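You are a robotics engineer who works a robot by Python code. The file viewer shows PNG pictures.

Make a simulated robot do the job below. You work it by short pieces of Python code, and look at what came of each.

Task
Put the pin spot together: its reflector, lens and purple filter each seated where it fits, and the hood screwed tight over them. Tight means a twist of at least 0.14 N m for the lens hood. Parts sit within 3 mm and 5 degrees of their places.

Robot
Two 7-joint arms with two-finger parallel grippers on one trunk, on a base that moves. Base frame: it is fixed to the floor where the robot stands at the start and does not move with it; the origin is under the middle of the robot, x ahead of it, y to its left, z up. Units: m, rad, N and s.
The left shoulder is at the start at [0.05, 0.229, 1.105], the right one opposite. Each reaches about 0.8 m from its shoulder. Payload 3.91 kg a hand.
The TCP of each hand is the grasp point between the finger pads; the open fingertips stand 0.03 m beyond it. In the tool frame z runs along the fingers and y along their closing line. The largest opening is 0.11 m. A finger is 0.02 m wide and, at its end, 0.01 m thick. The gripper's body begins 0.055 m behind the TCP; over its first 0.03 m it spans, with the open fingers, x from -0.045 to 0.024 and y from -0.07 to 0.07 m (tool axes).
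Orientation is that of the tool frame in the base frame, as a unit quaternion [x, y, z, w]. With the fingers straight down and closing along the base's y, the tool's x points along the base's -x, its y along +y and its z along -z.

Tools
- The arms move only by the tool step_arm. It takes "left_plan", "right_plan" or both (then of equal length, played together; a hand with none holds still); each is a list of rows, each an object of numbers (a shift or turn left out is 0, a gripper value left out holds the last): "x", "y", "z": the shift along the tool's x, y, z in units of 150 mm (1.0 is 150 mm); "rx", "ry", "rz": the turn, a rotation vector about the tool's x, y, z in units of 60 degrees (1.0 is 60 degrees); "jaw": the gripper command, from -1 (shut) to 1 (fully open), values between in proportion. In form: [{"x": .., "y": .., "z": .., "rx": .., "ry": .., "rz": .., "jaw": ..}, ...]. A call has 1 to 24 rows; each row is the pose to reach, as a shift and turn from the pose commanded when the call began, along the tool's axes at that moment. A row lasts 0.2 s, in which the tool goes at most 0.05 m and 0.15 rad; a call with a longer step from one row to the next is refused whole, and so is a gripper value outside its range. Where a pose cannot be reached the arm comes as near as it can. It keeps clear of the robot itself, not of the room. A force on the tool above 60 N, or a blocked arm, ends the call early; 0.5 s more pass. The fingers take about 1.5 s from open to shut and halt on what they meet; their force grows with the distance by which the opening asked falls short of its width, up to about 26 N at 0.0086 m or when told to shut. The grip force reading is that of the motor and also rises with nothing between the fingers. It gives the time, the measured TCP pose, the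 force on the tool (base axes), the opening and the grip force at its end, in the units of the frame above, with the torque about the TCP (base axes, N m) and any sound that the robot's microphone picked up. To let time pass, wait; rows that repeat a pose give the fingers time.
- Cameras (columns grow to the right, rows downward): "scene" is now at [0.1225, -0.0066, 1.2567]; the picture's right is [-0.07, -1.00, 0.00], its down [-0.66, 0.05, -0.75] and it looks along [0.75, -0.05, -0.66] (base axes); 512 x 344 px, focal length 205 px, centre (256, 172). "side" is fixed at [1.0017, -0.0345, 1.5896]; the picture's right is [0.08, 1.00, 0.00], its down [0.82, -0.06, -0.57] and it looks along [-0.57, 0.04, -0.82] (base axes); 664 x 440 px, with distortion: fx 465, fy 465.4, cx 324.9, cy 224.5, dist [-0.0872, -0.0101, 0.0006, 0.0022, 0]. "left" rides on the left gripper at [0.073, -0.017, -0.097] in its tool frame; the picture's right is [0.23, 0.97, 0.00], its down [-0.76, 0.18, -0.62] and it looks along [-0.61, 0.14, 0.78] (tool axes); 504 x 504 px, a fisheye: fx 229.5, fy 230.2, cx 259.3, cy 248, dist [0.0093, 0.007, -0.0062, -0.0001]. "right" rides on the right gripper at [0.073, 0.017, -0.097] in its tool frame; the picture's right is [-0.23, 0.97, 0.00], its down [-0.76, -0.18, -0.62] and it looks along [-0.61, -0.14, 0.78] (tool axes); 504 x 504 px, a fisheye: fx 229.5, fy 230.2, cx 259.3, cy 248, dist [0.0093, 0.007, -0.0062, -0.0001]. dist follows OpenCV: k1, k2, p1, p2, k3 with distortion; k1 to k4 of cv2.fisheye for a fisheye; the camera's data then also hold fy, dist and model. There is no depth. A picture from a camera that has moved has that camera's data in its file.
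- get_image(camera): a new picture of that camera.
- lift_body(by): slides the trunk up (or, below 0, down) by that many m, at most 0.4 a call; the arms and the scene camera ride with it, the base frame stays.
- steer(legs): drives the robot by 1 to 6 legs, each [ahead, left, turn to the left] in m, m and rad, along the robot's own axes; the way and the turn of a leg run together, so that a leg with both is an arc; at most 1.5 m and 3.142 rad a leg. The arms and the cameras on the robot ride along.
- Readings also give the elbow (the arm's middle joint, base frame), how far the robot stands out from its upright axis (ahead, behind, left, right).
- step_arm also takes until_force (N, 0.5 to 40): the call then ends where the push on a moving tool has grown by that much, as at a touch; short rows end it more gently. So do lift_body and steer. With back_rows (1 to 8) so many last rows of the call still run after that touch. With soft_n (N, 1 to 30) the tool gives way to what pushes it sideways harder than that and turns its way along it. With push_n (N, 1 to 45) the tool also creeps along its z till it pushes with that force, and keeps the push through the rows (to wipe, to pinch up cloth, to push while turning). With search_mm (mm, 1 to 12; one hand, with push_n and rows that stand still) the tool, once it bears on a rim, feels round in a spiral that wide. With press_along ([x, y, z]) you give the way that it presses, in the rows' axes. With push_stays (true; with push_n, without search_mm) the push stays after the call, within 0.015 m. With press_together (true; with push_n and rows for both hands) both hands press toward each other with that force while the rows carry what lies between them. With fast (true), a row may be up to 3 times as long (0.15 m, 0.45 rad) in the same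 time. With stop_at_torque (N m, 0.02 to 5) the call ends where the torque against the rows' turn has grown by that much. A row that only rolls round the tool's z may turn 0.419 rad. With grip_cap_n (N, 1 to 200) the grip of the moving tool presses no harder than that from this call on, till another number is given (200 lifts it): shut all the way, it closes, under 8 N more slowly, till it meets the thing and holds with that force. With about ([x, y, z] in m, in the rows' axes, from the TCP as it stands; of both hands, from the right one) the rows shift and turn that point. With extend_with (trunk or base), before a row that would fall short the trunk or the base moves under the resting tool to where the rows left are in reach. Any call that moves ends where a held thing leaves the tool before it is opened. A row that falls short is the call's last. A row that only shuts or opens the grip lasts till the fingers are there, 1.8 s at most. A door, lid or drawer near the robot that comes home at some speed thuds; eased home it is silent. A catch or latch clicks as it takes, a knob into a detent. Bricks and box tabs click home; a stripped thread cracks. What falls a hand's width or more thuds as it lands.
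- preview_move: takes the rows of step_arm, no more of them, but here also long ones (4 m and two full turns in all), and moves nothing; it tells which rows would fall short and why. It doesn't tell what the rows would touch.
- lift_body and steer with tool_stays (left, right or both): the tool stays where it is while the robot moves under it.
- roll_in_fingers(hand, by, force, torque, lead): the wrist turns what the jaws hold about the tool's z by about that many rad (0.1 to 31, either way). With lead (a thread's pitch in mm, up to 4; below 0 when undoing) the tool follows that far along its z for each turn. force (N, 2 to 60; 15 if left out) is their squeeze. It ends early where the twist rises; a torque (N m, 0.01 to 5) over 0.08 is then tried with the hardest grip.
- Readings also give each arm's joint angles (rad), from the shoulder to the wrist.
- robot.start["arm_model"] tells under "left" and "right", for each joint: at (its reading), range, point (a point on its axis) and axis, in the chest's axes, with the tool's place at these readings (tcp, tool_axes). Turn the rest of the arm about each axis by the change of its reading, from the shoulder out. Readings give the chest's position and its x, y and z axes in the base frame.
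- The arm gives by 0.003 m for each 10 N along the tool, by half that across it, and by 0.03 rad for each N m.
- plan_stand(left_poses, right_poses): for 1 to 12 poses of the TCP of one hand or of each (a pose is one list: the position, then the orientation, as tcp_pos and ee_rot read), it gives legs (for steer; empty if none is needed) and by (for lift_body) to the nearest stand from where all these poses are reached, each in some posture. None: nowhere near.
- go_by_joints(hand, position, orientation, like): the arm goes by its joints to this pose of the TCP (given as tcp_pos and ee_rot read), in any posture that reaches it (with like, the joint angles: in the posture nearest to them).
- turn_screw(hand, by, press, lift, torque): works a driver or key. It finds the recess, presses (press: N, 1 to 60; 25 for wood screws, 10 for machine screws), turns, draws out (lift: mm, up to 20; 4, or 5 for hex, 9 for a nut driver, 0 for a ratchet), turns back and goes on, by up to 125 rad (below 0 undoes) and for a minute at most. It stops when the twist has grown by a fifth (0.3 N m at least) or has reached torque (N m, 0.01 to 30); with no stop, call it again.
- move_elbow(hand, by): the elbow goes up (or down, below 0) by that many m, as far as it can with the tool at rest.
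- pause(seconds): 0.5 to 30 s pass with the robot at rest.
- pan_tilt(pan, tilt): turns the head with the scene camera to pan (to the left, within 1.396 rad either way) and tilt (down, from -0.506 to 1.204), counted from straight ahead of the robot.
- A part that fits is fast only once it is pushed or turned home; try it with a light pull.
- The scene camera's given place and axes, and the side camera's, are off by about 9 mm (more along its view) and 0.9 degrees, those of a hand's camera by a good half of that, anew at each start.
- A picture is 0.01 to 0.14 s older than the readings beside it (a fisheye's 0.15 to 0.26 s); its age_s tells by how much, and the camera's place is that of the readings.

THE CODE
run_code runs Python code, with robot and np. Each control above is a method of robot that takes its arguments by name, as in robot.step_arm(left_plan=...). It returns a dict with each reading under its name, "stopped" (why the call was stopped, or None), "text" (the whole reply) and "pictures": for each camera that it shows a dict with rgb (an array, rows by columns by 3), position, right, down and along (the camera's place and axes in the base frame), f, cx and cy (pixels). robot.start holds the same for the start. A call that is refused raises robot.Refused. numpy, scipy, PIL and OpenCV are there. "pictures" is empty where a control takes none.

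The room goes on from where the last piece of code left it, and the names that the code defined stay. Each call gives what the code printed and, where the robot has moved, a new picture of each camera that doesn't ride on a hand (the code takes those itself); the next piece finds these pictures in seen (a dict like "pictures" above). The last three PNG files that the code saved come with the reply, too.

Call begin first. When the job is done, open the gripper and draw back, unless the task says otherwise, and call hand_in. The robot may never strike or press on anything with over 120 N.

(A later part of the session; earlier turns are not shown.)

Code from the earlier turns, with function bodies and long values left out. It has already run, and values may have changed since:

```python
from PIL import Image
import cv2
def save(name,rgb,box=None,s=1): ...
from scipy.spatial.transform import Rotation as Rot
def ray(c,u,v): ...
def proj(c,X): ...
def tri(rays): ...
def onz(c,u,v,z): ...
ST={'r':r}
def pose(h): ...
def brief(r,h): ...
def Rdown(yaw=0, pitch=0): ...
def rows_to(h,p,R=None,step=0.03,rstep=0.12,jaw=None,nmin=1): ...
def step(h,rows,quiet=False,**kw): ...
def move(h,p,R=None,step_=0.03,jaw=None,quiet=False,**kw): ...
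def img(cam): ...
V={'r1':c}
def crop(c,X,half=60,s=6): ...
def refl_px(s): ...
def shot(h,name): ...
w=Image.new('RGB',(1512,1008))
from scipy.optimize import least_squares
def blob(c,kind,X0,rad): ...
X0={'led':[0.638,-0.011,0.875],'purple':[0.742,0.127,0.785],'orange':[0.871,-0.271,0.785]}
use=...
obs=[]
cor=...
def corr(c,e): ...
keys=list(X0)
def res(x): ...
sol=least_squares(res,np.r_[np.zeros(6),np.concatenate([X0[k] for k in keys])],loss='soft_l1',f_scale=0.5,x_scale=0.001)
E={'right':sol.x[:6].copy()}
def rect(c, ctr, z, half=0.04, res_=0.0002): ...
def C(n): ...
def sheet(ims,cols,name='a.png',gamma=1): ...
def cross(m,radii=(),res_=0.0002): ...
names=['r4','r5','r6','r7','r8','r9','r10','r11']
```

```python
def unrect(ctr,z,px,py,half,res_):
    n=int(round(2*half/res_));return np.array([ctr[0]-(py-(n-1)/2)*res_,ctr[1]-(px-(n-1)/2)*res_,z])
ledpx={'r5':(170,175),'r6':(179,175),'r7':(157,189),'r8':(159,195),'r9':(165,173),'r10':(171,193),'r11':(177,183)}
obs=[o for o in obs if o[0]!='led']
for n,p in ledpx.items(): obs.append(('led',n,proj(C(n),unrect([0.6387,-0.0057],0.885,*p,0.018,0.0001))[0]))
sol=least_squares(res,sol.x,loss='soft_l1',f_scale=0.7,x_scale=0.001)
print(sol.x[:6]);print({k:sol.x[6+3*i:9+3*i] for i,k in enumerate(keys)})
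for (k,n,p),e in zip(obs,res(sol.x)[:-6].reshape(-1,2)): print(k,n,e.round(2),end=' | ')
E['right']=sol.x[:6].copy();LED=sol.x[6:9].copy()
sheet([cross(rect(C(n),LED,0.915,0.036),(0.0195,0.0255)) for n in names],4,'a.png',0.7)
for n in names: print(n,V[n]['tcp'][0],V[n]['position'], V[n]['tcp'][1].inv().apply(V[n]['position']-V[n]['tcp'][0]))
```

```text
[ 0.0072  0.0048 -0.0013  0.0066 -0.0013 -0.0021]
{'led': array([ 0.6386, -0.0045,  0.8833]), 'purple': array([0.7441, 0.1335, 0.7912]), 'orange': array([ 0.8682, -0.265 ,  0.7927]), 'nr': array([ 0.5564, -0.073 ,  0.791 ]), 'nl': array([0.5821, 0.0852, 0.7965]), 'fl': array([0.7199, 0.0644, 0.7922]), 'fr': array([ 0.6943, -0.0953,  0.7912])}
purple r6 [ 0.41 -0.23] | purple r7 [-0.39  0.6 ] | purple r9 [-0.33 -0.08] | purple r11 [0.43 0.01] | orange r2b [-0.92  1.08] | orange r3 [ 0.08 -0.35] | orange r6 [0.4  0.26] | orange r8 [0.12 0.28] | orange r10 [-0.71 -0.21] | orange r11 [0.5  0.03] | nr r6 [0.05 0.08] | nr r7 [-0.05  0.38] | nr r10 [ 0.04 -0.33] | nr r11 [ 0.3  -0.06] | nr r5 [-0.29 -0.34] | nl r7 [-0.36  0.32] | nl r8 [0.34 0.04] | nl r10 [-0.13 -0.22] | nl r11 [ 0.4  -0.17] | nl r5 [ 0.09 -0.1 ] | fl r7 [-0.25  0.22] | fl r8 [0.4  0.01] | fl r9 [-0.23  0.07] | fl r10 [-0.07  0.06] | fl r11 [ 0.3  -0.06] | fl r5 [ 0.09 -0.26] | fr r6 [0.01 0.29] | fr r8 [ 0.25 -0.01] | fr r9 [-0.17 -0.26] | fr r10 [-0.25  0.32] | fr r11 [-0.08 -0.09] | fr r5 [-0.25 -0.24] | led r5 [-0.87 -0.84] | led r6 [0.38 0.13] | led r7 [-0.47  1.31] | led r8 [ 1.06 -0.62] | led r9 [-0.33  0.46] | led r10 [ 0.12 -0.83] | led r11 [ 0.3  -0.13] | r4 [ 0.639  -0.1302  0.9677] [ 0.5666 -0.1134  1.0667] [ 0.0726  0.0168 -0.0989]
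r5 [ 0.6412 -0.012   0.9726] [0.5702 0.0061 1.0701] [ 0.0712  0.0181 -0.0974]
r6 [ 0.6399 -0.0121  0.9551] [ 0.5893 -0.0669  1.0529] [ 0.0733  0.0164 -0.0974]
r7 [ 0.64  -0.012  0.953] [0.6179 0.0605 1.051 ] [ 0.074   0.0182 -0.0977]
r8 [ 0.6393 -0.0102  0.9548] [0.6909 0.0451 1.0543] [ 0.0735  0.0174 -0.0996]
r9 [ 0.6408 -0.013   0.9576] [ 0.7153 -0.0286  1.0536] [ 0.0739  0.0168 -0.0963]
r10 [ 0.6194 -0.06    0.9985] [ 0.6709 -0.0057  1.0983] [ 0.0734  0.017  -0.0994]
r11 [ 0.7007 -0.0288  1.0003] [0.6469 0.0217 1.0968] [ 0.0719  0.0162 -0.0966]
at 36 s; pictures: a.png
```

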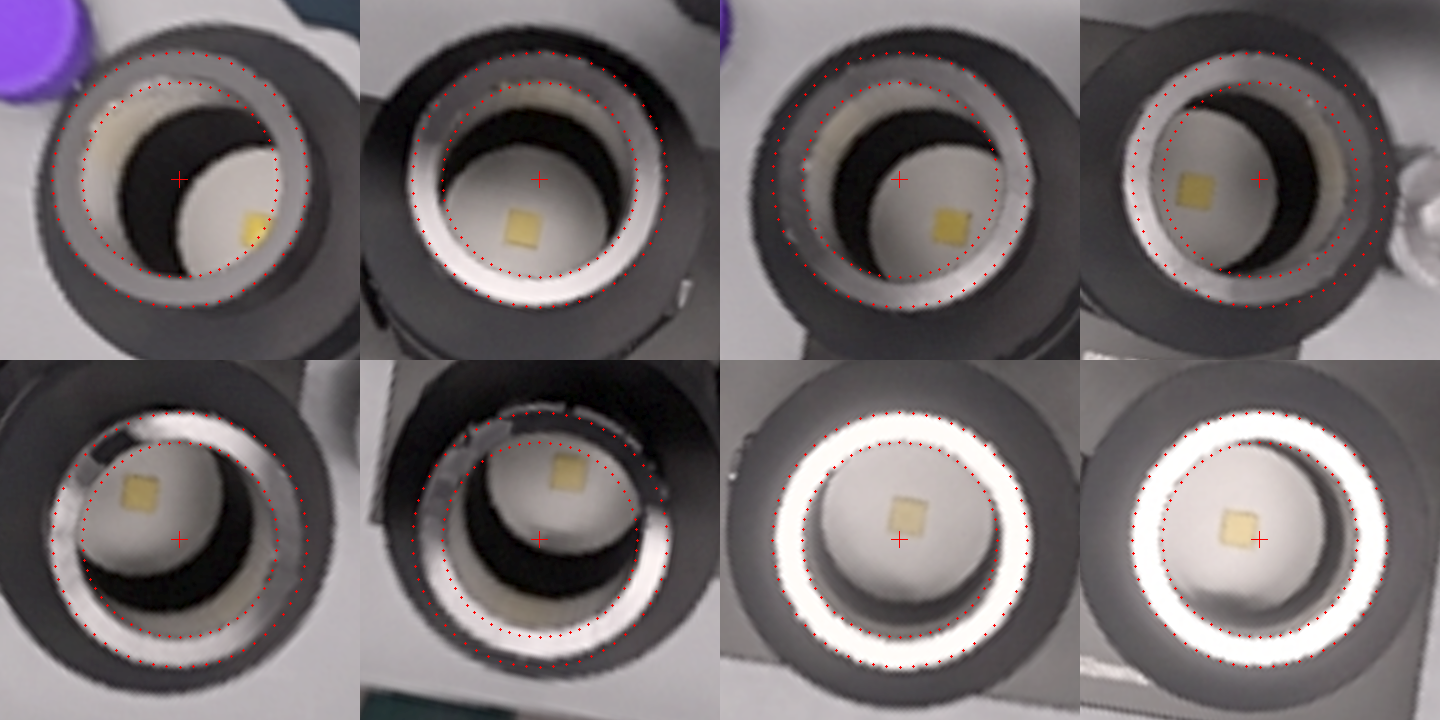

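```python
def fromtcp(c,h):
    p,R=c['tcp'];d=dict(c);s=1 if h=='right' else -1
    return p,R
# is the camera's datum or the TCP reading the steadier one?
Ms=[];ts=[]
for n in names+['r2b','r3']:
    p,R=V[n]['tcp'];M=np.stack([V[n]['right'],V[n]['down'],V[n]['along']],1)
    Ms.append(R.inv()*Rot.from_matrix(M));ts.append(R.inv().apply(V[n]['position']-p))
Mm=Rot.concatenate(Ms).mean();tm=np.mean(ts,0)
print(tm,[(Mm.inv()*m).as_rotvec().round(4) for m in Ms])
Vb={n:dict(V[n]) for n in V}
for n in names+['r2b','r3']:
    p,R=V[n]['tcp'];V[n]['position']=p+R.apply(tm);V[n]['right'],V[n]['down'],V[n]['along']=(R*Mm).as_matrix().T
s2=least_squares(res,sol.x,loss='soft_l1',f_scale=0.7,x_scale=0.001);print('tcp-based',s2.cost,s2.x[:9],'cam-based',sol.cost)
V.update(Vb)
print(tri([ray(C('r4'),516/2-.5,306/2-.5),ray(C('r6'),180,86),ray(C('r9'),352,653-504),ray(C('r10'),799.5-504,682-504)]))
sheet([cross(rect(C(n),[0.632,-0.128],0.815,0.036),(0.016,0.024)) for n in names],4,'a.png')
sheet([cross(rect(C(n),[0.773,-0.091],0.85,0.045,0.00025),(0.022,),0.00025) for n in names],4,'b.png',0.6)
```

```text
[ 0.0728  0.0173 -0.0978] [array([ 0.0007, -0.0007, -0.0004]), array([ 0.0019, -0.0011,  0.0002]), array([-0.0022,  0.0015,  0.002 ]), array([ 0.0021,  0.0003, -0.0011]), array([-0.001 , -0.0026, -0.0011]), array([-0.0002,  0.0017,  0.0008]), array([ 0.0007,  0.0042, -0.0016]), array([-0.0001,  0.0001,  0.0016]), array([ 0.0018, -0.0022, -0.0014]), array([-0.0038, -0.0012,  0.001 ])]
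tcp-based 2.8955313036432333 [ 0.0056  0.003  -0.0005  0.004   0.0078 -0.0087  0.6379 -0.0047  0.8821] cam-based 5.298207231683225
(array([ 0.6348, -0.1255,  0.8087]), [0.0008117101272415287, 0.0011468380509428605, 0.00031334057931073036, 0.0005559834032553404])
at 36 s; pictures: a.png, b.png
```

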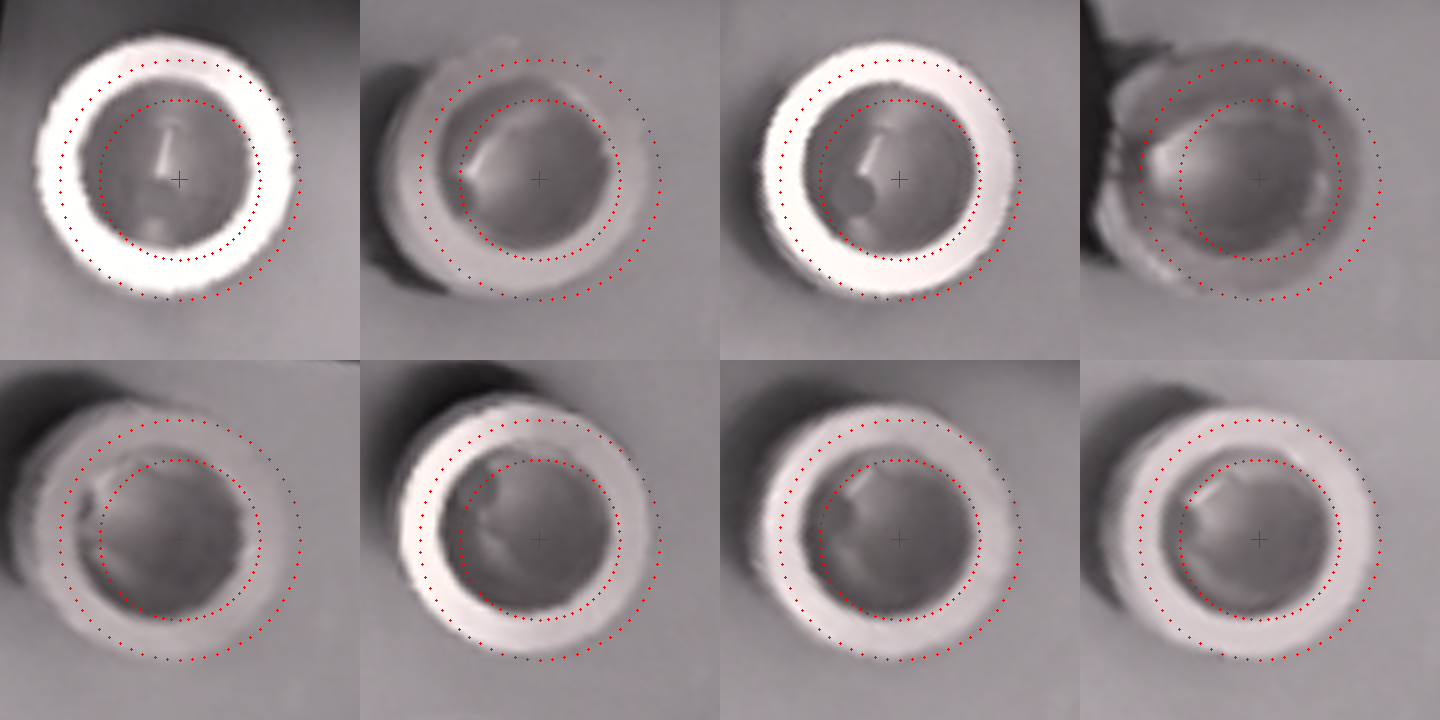

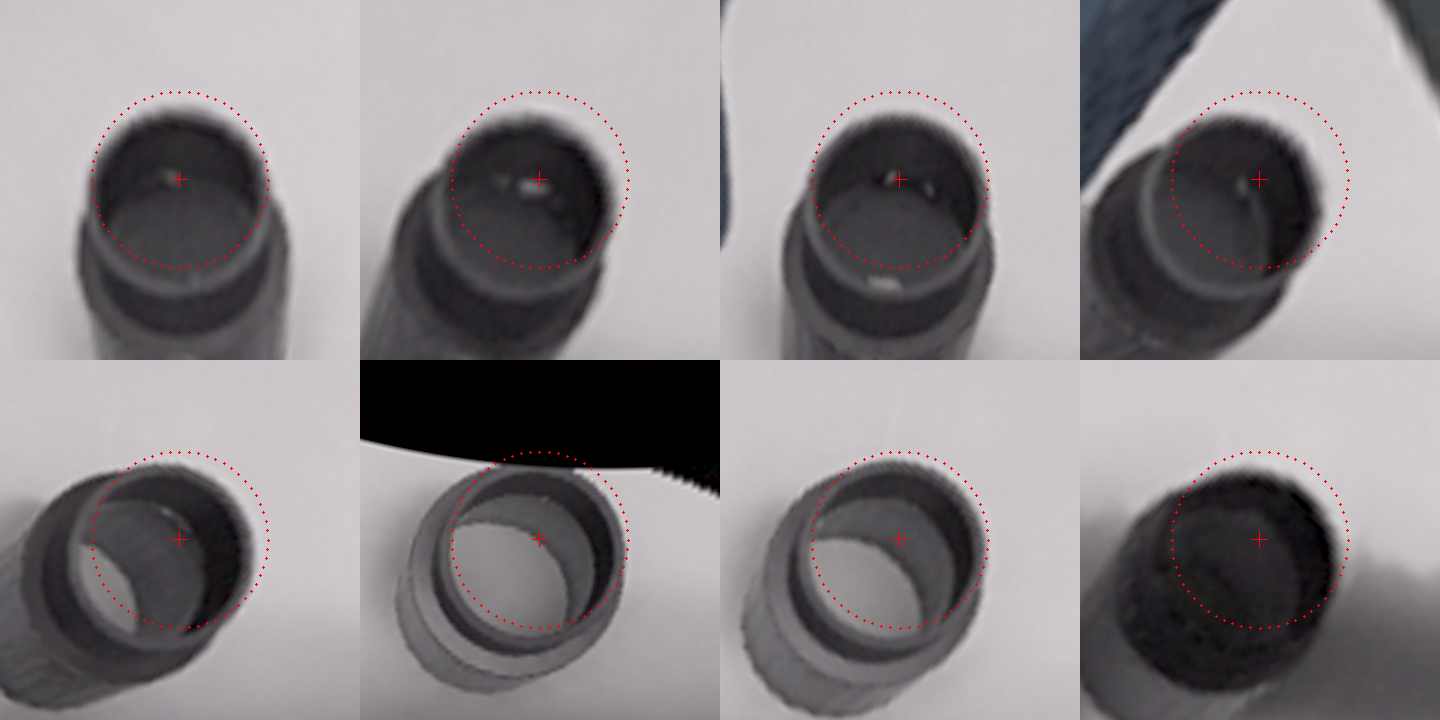

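```python
r=move('right',[0.62,-0.27,1.0],Rdown(0))
r=move('left',[0.66,0.16,1.0],Rdown(0)); shot('left','l1')
r=move('left',[0.60,0.16,0.96],Rdown(0)); shot('left','l2')
r=move('left',[0.745,0.15,0.90],Rdown(0)); shot('left','l3')
print(r['text'])
save('a.png',V['l2']['rgb'],None,2);save('b.png',V['l3']['rgb'],None,2)
sheet([crop(V['l2'],[0.583,0.147,0.795],35,10),crop(V['l3'],[0.744,0.133,0.795],35,10)],2,'c.png')
```

```text
right t 38.5 pos [ 0.6198 -0.2699  0.9971] q [0.003 1.    0.001 0.004] F [0.1, -0.6, 0.1] T [-0.06, -0.02, -0.05] w 0.11 gf 0.1 stopped None
left t 40.5 pos [0.6619 0.1619 0.9975] q [-0.001  1.     0.001  0.002] F [-0.3, 0.0, -0.8] T [0.02, 0.02, -0.03] w 0.1099 gf 0.1 stopped None
left t 41.9 pos [0.5965 0.16   0.9617] q [-0.001  1.     0.     0.002] F [0.5, -0.5, 0.4] T [0.0, 0.02, 0.03] w 0.1099 gf 0.0 stopped None
left t 44.1 pos [0.7467 0.1483 0.9005] q [ 0.004  1.     0.    -0.001] F [-0.3, 0.2, -0.2] T [-0.04, 0.0, 0.04] w 0.1099 gf 0.1 stopped None
time: 44.1
left_tcp_pos: [0.7467, 0.1483, 0.9005]
left_ee_rot: [0.004, 1.0, 0.0, -0.001]
left_wrist_force: [-0.3, 0.2, -0.2]
left_wrist_torque: [-0.04, 0.0, 0.04]
left_grip_width: 0.1099
left_grip_force: 0.1
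left_joint angles: [1.742, 0.651, -1.833, 1.777, -1.466, 1.395, -2.053]
left_elbow: [0.5948, 0.4008, 1.1455]
right_tcp_pos: [0.6199, -0.2695, 0.9972]
right_ee_rot: [0.004, 1.0, 0.0, 0.004]
right_wrist_force: [0.4, -0.4, 0.2]
right_wrist_torque: [0.01, -0.02, 0.01]
right_grip_width: 0.11
right_grip_force: 0.1
right_joint angles: [1.758, 1.244, -1.454, 2.269, -1.337, 1.752, -2.084]
right_elbow: [0.4558, -0.5168, 1.1273]
left joints allow a turn about the tool's z of: [0.873, -5.061]
trunk travel left (down, up): [-0.325, 0.178]
robot x, y, heading: [0.2913, -0.0022, 0.002]
stands out: [0.503, 0.295, 0.468, 0.578]
chest position: [0.2899, 0.0003, 1.1032]
chest axes: [[1.0, 0.0011, 0.0002], [-0.0011, 1.0, 0.0], [-0.0002, 0.0, 1.0]]
head pan, tilt: [-0.07, 0.726]
at 45 s; pictures: scene, side, a.png, b.png, c.png
```

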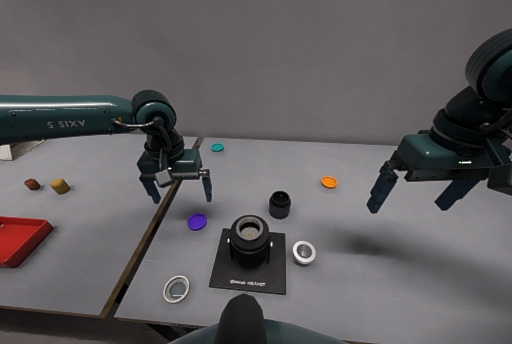

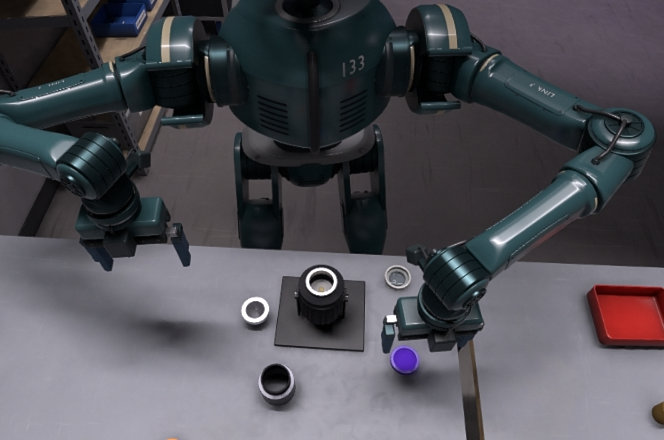

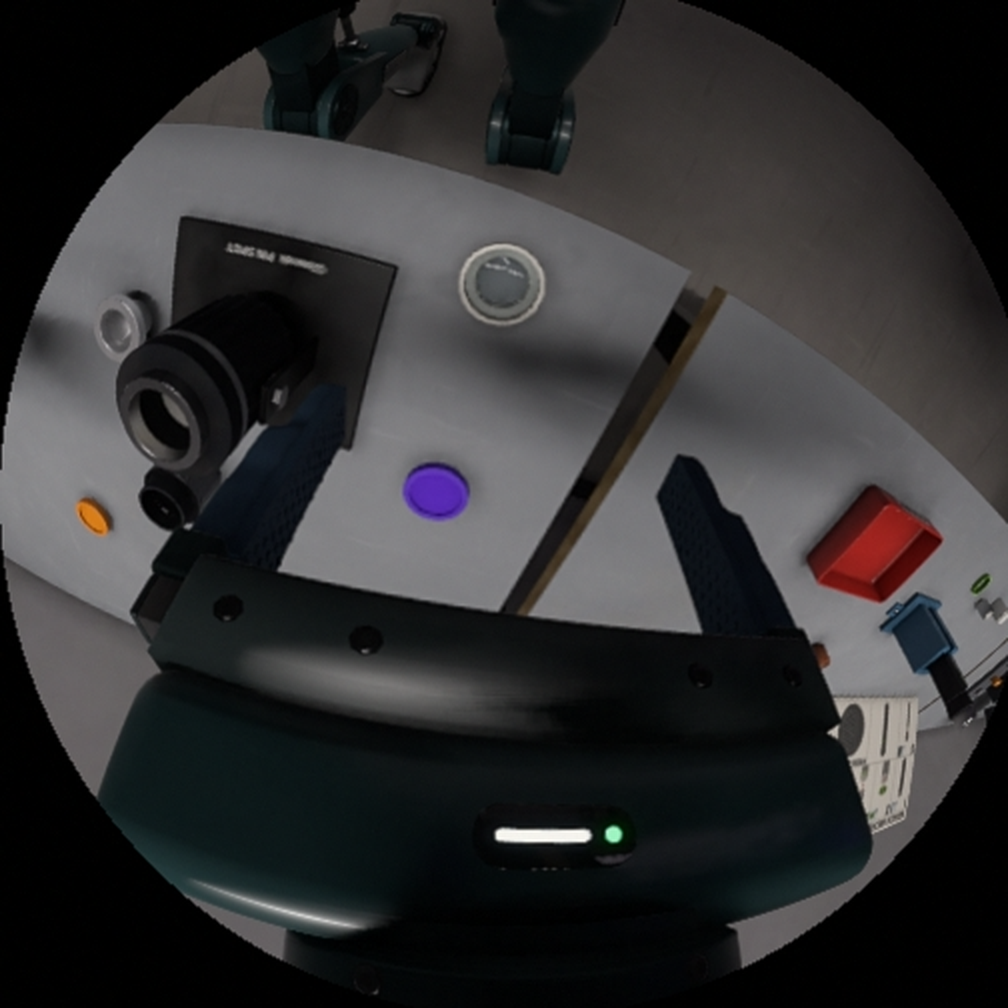

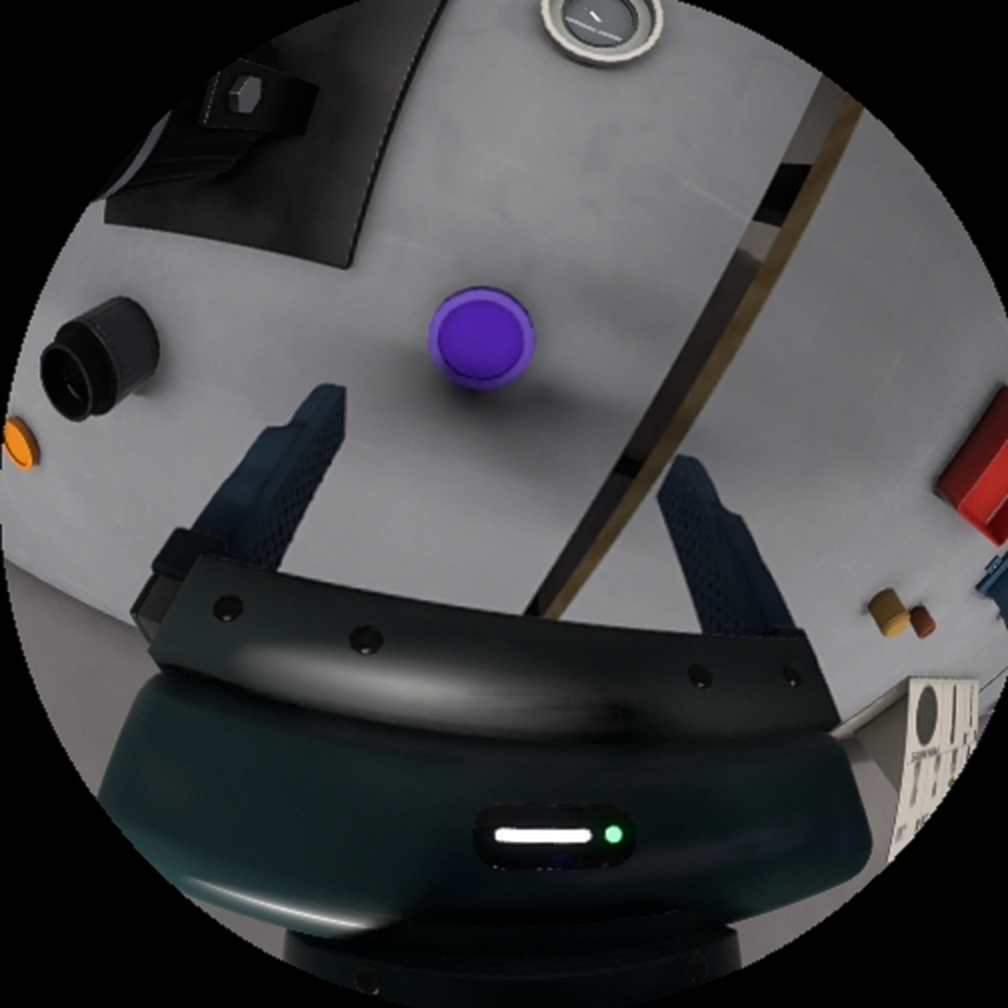

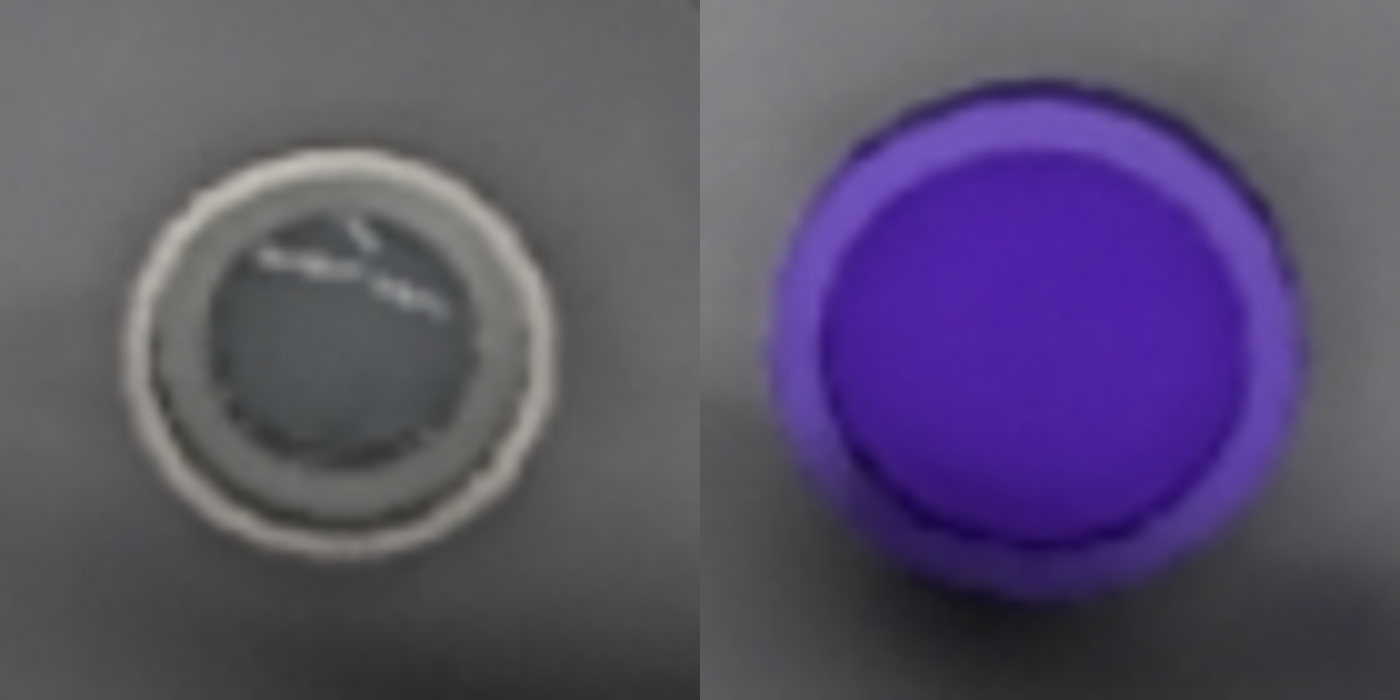

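```python
Rl=Rdown(-40,-42)
print(robot.preview_move(left_plan=rows_to('left',[0.72,0.17,0.90],Rl))['text'])
r=move('left',[0.72,0.17,0.90],Rl)
r=move('left',[0.72,0.17,0.85],Rl,step_=0.015); shot('left','l4')
print(robot.preview_move(left_plan=rows_to('left',[0.56,0.19,0.87],Rl))['text'])
save('a.png',V['l4']['rgb'],None,2)
crop(V['l4'],[0.744,0.133,0.792],50,10).rotate(180).save('b.png')
print(r['text'])
```

```text
every row is in reach
left t 46.7 pos [0.7177 0.169  0.9001] q [ 0.321  0.876 -0.122  0.338] F [0.3, -0.7, 0.2] T [0.03, 0.01, 0.0] w 0.1099 gf 0.0 stopped None
left t 47.9 pos [0.7212 0.1703 0.8482] q [ 0.316  0.88  -0.122  0.333] F [0.3, -0.3, 0.1] T [0.03, 0.02, 0.0] w 0.1099 gf 0.1 stopped None
left hand would fall short: row 4, 5, 6 (row 4: joint 4 at its end (1 is at the shoulder); short by 0.022 m and 0.0 rad; the last pose is in reach with the trunk moved by 0.1 m; with extend_with the robot looks for a place from which the rows are in reach)
time: 47.9
left_tcp_pos: [0.7212, 0.1703, 0.8482]
left_ee_rot: [0.316, 0.88, -0.122, 0.333]
left_wrist_force: [0.3, -0.3, 0.1]
left_wrist_torque: [0.03, 0.02, 0.0]
left_grip_width: 0.1099
left_grip_force: 0.1
left_joint angles: [1.534, 1.126, -1.953, 2.222, -2.347, 0.639, -2.379]
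left_elbow: [0.488, 0.4996, 1.0893]
right_tcp_pos: [0.6201, -0.2695, 0.9972]
right_ee_rot: [0.004, 1.0, 0.0, 0.002]
right_wrist_force: [0.0, 0.5, 0.1]
right_wrist_torque: [0.0, -0.02, 0.01]
right_grip_width: 0.11
right_grip_force: 0.1
right_joint angles: [1.799, 1.244, -1.497, 2.267, -1.33, 1.742, -2.087]
right_elbow: [0.4562, -0.5163, 1.1293]
left joints allow a turn about the tool's z of: [1.222, -6.283]
trunk travel left (down, up): [-0.325, 0.178]
robot x, y, heading: [0.2913, -0.0022, 0.002]
stands out: [0.494, 0.295, 0.567, 0.578]
chest position: [0.2894, 0.0006, 1.1019]
chest axes: [[1.0, 0.0011, 0.0], [-0.0011, 1.0, -0.0001], [0.0, 0.0001, 1.0]]
head pan, tilt: [-0.07, 0.726]
at 48 s; pictures: scene, side, a.png, b.png
```

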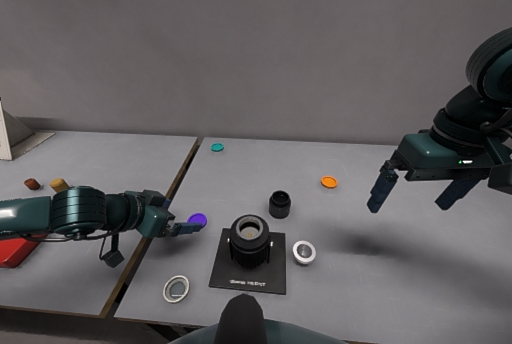

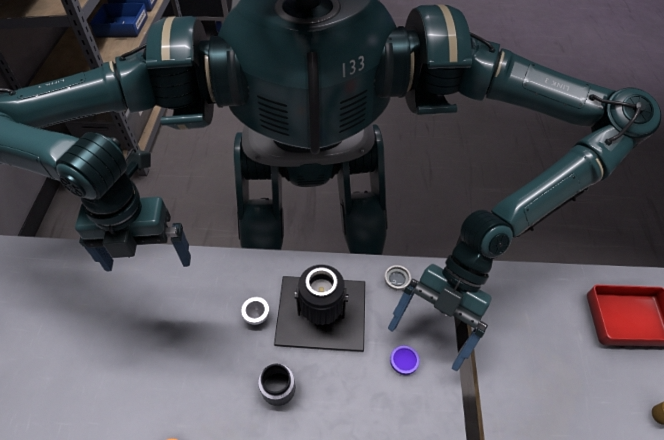

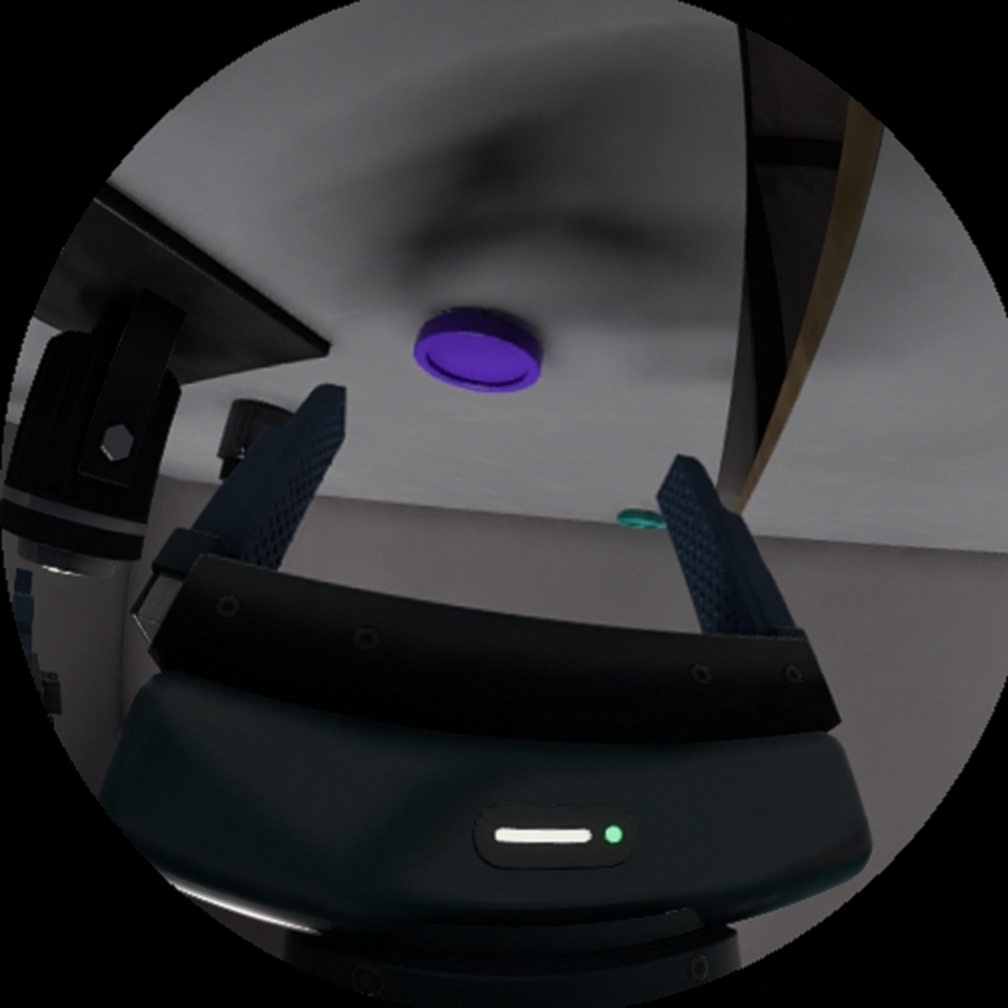

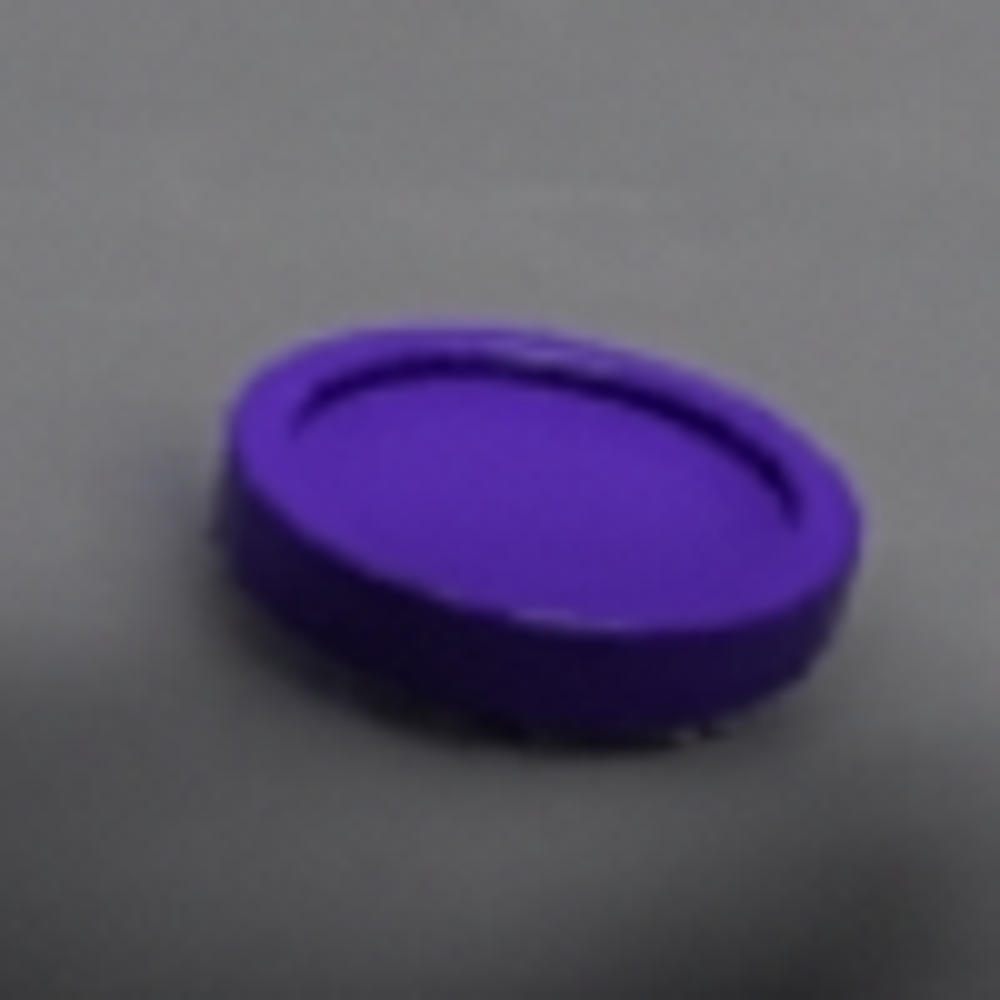

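```python
r=move('left',[0.70,0.20,0.88],Rl,step_=0.02)
for yaw,pit,p in [(-75,-40,[0.60,0.19,0.86]),(-90,-42,[0.60,0.18,0.85]),(-100,-42,[0.61,0.18,0.85])]:
    print(yaw,robot.preview_move(left_plan=rows_to('left',p,Rdown(yaw,pit)))['text'])
```

```text
left t 49.4 pos [0.6988 0.2012 0.8793] q [ 0.319  0.876 -0.126  0.338] F [0.5, -0.4, -1.3] T [-0.04, -0.06, -0.01] w 0.1099 gf 0.1 stopped None
-75 left hand would fall short: row 3, 4, 5, 6 (row 3: joint 3, 7 at its end (1 is at the shoulder); short by 0.003 m and 0.017 rad; another posture of the arm reaches the last pose; with extend_with the robot looks for a place from which the rows are in reach)
-90 left hand would fall short: row 3, 4, 5, 6, 7, 8 (row 3: joint 3, 7 at its end (1 is at the shoulder); short by 0.005 m and 0.052 rad; another posture of the arm reaches the last pose; with extend_with the robot looks for a place from which the rows are in reach)
-100 left hand would fall short: row 3, 4, 5, 6, 7, 8, 9 (row 3: joint 3, 7 at its end (1 is at the shoulder); short by 0.007 m and 0.087 rad; another posture of the arm reaches the last pose; with extend_with the robot looks for a place from which the rows are in reach)
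at 49 s; pictures: scene, side
```

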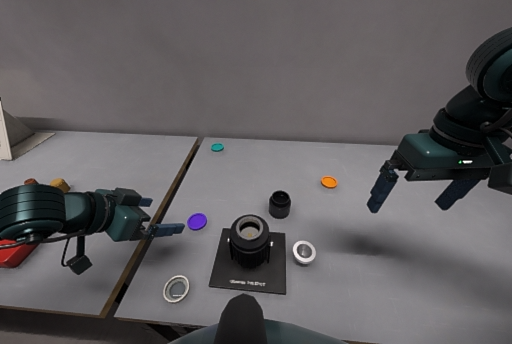

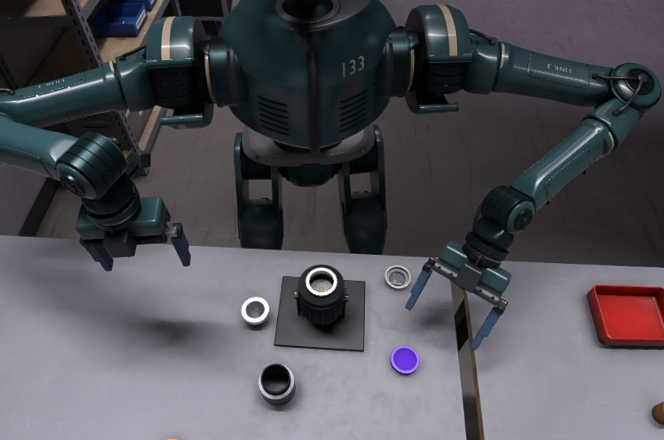

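```python
pv=robot.preview_move(left_plan=rows_to('left',[0.645,0.22,0.85],Rl))['text'];print(pv)
if 'every row' in pv:
    r=move('left',[0.645,0.22,0.85],Rl,step_=0.02); shot('left','l5')
    crop(V['l5'],[0.583,0.147,0.795],50,10).rotate(180).save('b.png')
    r=move('left',[0.68,0.21,0.90],Rl,step_=0.02)
r=move('left',[0.68,0.17,0.99],Rdown(0))
r=move('left',[0.64,0.0,0.965],Rdown(0)); shot('left','l6')
r=move('left',[0.64,0.0,0.965],Rdown(-55)); shot('left','l7')
r=move('left',[0.64,0.0,0.965],Rdown(60)); shot('left','l8')
r=move('left',[0.64,0.03,0.98],Rdown(125)); shot('left','l9')
r=move('left',[0.62,0.08,0.97],Rdown(179)); shot('left','l10')
r=move('left',[0.62,0.14,0.97],Rdown(70)); shot('left','l11')
sheet([V[k]['rgb'] for k in ['l6','l7','l8','l9','l10','l11']],3,'a.png',0.8)
```

```text
every row is in reach
left t 50.6 pos [0.6463 0.2207 0.8504] q [ 0.32   0.877 -0.121  0.338] F [0.2, -1.2, -0.5] T [-0.02, -0.02, 0.0] w 0.1099 gf 0.1 stopped None
left t 52.0 pos [0.6782 0.2105 0.8992] q [ 0.321  0.878 -0.122  0.334] F [0.3, -0.8, -0.3] T [-0.02, 0.0, 0.0] w 0.1099 gf 0.1 stopped None
left t 54.2 pos [0.6791 0.1708 0.9921] q [0. 1. 0. 0.] F [0.3, 0.3, -0.5] T [0.05, 0.01, -0.01] w 0.1099 gf 0.0 stopped None
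left t 55.9 pos [ 0.6422 -0.0023  0.9628] q [0.001 1.    0.001 0.001] F [-0.4, 0.1, 0.3] T [-0.03, -0.02, -0.02] w 0.1099 gf 0.0 stopped None
left t 58.3 pos [ 0.641  -0.0012  0.965 ] q [ 0.462  0.887 -0.002  0.001] F [0.4, 0.3, -0.4] T [0.03, 0.02, 0.01] w 0.1099 gf 0.0 stopped None
left t 62.7 pos [0.6394 0.0026 0.9646] q [-0.5    0.866  0.001  0.001] F [-0.2, 0.1, -0.4] T [-0.01, 0.01, 0.01] w 0.1099 gf 0.1 stopped None
left t 65.5 pos [0.6406 0.0295 0.9803] q [ 0.887 -0.462  0.002  0.002] F [0.0, 0.1, 0.3] T [0.01, 0.0, -0.01] w 0.1099 gf 0.0 stopped None
left t 68.1 pos [0.6189 0.0809 0.9715] q [ 1.    -0.007 -0.002 -0.001] F [0.0, 0.8, 0.4] T [0.04, 0.03, 0.01] w 0.1099 gf 0.0 stopped None
left t 72.1 pos [0.6205 0.1391 0.9697] q [-0.575  0.818  0.001 -0.001] F [0.0, 0.4, 0.0] T [-0.01, 0.02, 0.0] w 0.1099 gf 0.0 stopped None
at 73 s; pictures: scene, side, b.png, a.png
```

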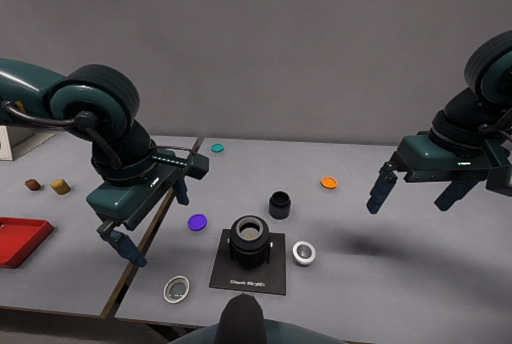

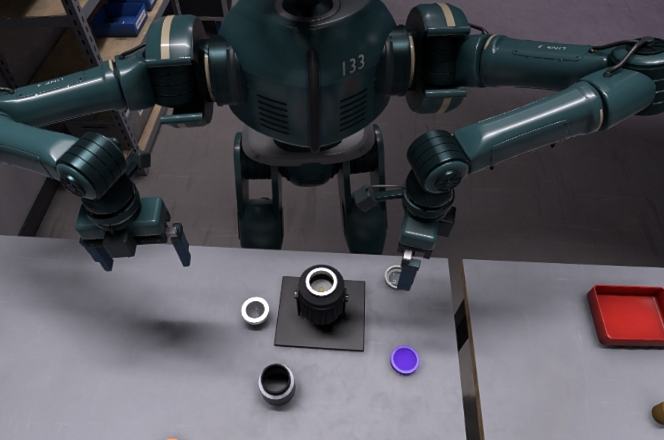

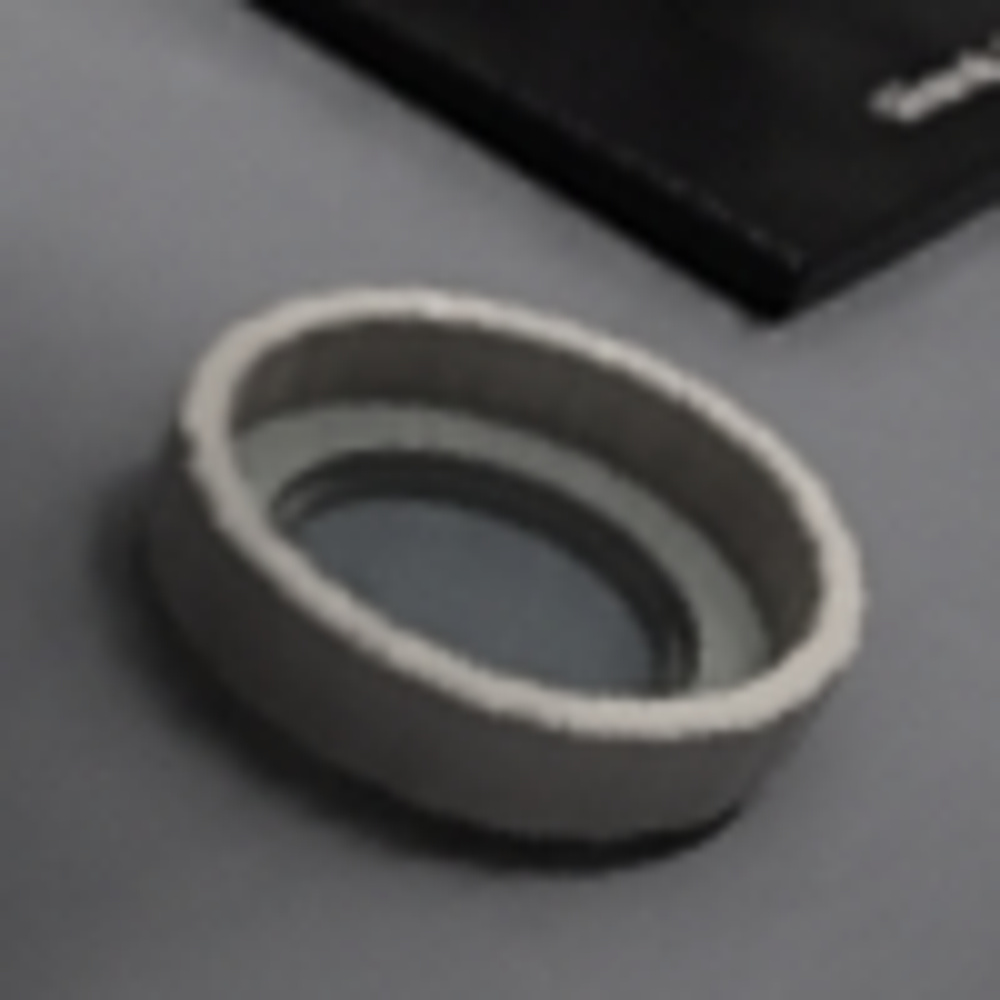

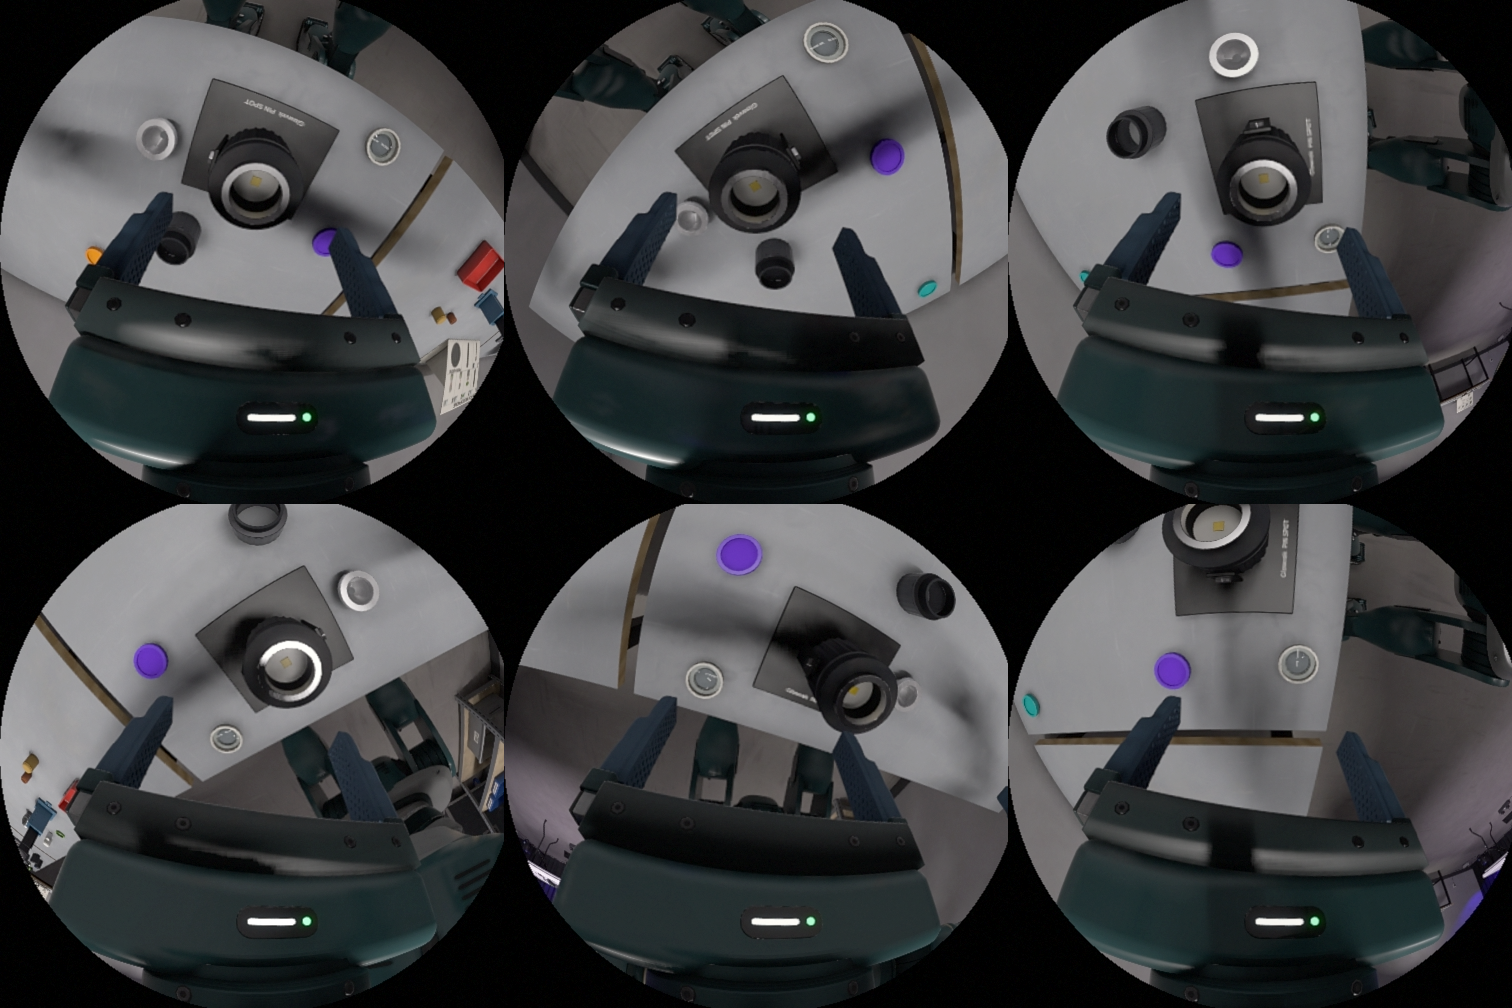

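```python
NOM={}
for h,ns in [('right',names+['r2b','r3']),('left',['l%d'%i for i in range(1,12)])]:
    Ms=[];ts=[]
    for n in ns:
        p,R=V[n]['tcp'];M=np.stack([V[n]['right'],V[n]['down'],V[n]['along']],1)
        Ms.append(R.inv()*Rot.from_matrix(M));ts.append(R.inv().apply(V[n]['position']-p))
    NOM[h]=(np.mean(ts,0),Rot.concatenate(Ms).mean());print(h,NOM[h][0],NOM[h][1].as_matrix().T)
def hand(n): return 'right' if n[0]=='r' else 'left'
def base(n,w=0.25):
    c=V[n];t,M=NOM[hand(n)];p,R=c['tcp'];d=dict(c)
    M1=R*M;M2=Rot.from_matrix(np.stack([c['right'],c['down'],c['along']],1))
    Mx=M1*Rot.from_rotvec(w*(M1.inv()*M2).as_rotvec())
    d['position']=(1-w)*(p+R.apply(t))+w*c['position'];d['right'],d['down'],d['along']=Mx.as_matrix().T
    return d
corl={'nr':{'l6':(213,78),'l7':(675-504,149),'l8':(1316-1008,82),'l9':(354,658-504),'l2':(182/2,216/2)},
'nl':{'l6':(339,131),'l7':(783-504,75),'l8':(1322-1008,202),'l9':(255,712-504),'l10':(753-504,688-504),'l11':(1293-1008,612-504),'l2':(398/2,267/2)},
'fl':{'l7':(838-504,171),'l9':(195,635-504),'l10':(795-504,587-504),'l11':(1176-1008,615-504),'l3':(349/2,268/2)},
'fr':{'l6':(181,185),'l8':(1196-1008,99),'l9':(304,566-504),'l10':(900-504,643-504),'l3':(104/2,222/2)}}
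obsR=list(obs);obsL=[]
for k in corl:
    for n,p in corl[k].items():
        g=cv2.cvtColor(V[n]['rgb'],cv2.COLOR_RGB2GRAY)
        pp=cv2.cornerSubPix(g,np.array([[p]],np.float32)-0.5,(4,4),(-1,-1),(3,40,0.001))[0,0]
        obsL.append((k,n,pp.astype(float)))
Xs={k:sol.x[6+3*i:9+3*i] for i,k in enumerate(keys)}
for n in ['l1','l2','l3','l4','l7','l8','l9','l10','l11']:
    b=blob(V[n],'purple',Xs['purple'],50);obsL.append(('purple',n,b[0]))
obs=obsR+obsL
vn=sorted(set(o[1] for o in obs));Bs={n:base(n) for n in vn}
def res2(x):
    e={'right':x[:6],'left':x[6:12]};o=12+3*len(keys)
    cams={n:corr(corr(Bs[n],e[hand(n)]),x[o+6*j:o+6*j+6]) for j,n in enumerate(vn)}
    out=[]
    for k,n,p in obs:
        i=keys.index(k);out+=list((proj(cams[n],x[12+3*i:15+3*i])[0]-p)/(0.35 if k=='led' else 0.5 if k in use else 0.7))
    return np.r_[out,x[:12]/np.tile([.003]*3+[.006]*3,2),x[o:]/np.tile([.0005]*3+[.0015]*3,len(vn))]
x0=np.r_[E['right'],np.zeros(6),sol.x[6:],np.zeros(6*len(vn))]
sol2=least_squares(res2,x0,loss='soft_l1',f_scale=1.5,x_scale=0.001,max_nfev=15)
E={'right':sol2.x[:6].copy(),'left':sol2.x[6:12].copy()};print(E,sol2.cost,len(obs))
Xs={k:sol2.x[12+3*i:15+3*i] for i,k in enumerate(keys)};print(Xs)
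sd=np.sqrt(np.diag(np.linalg.inv(sol2.jac.T@sol2.jac)));print(sd[:15])
PV={n:sol2.x[12+3*len(keys)+6*j:][:6] for j,n in enumerate(vn)}
def C(n):
    c=corr(base(n),E[hand(n)])
    return corr(c,PV[n]) if n in PV else c
ln=['l1','l2','l6','l7','l9','l10','l11','l5']
sheet([cross(rect(C(n),[0.583,0.148],0.802,0.036),(0.0225,0.0255)) for n in ln],4,'a.png',0.8)
ln2=['l1','l2','l3','l7','l9','l10','l11','l4']
sheet([cross(rect(C(n),Xs['purple'],0.795,0.036),(0.018,0.0225)) for n in ln2],4,'b.png',0.8)
sheet([cross(rect(C(n),Xs['led'],0.914,0.036),(0.0195,0.0255)) for n in ['l6','l7','l8','l9','l10','l2','l1','l11','r4','r5','r6','r7','r8','r9','r10','r11']],4,'c.png',0.7)
```

```text
right [ 0.0728  0.0173 -0.0978] [[-0.2273  0.9738 -0.0003]
 [-0.7614 -0.1779 -0.6234]
 [-0.6071 -0.1415  0.7819]]
left [ 0.0729 -0.0174 -0.0972] [[ 0.2266  0.974   0.    ]
 [-0.7616  0.1772 -0.6234]
 [-0.6072  0.1412  0.7819]]
{'right': array([ 0.0063, -0.0003,  0.0038,  0.0033,  0.0027, -0.0043]), 'left': array([ 0.0022, -0.0013, -0.0043,  0.0038,  0.0065,  0.001 ])} 22.822247682542702 70
{'led': array([ 0.6382, -0.0047,  0.8769]), 'purple': array([0.7423, 0.1324, 0.7869]), 'orange': array([ 0.868 , -0.2633,  0.788 ]), 'nr': array([ 0.557 , -0.073 ,  0.7866]), 'nl': array([0.5809, 0.0848, 0.7862]), 'fl': array([0.7187, 0.0633, 0.7881]), 'fr': array([ 0.6943, -0.0941,  0.7877])}
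[0.0004 0.0012 0.0013 0.0028 0.0023 0.0022 0.0009 0.0016 0.0012 0.0036
 0.003  0.0028 0.0002 0.0002 0.0017]
at 73 s; pictures: a.png, b.png, c.png
```

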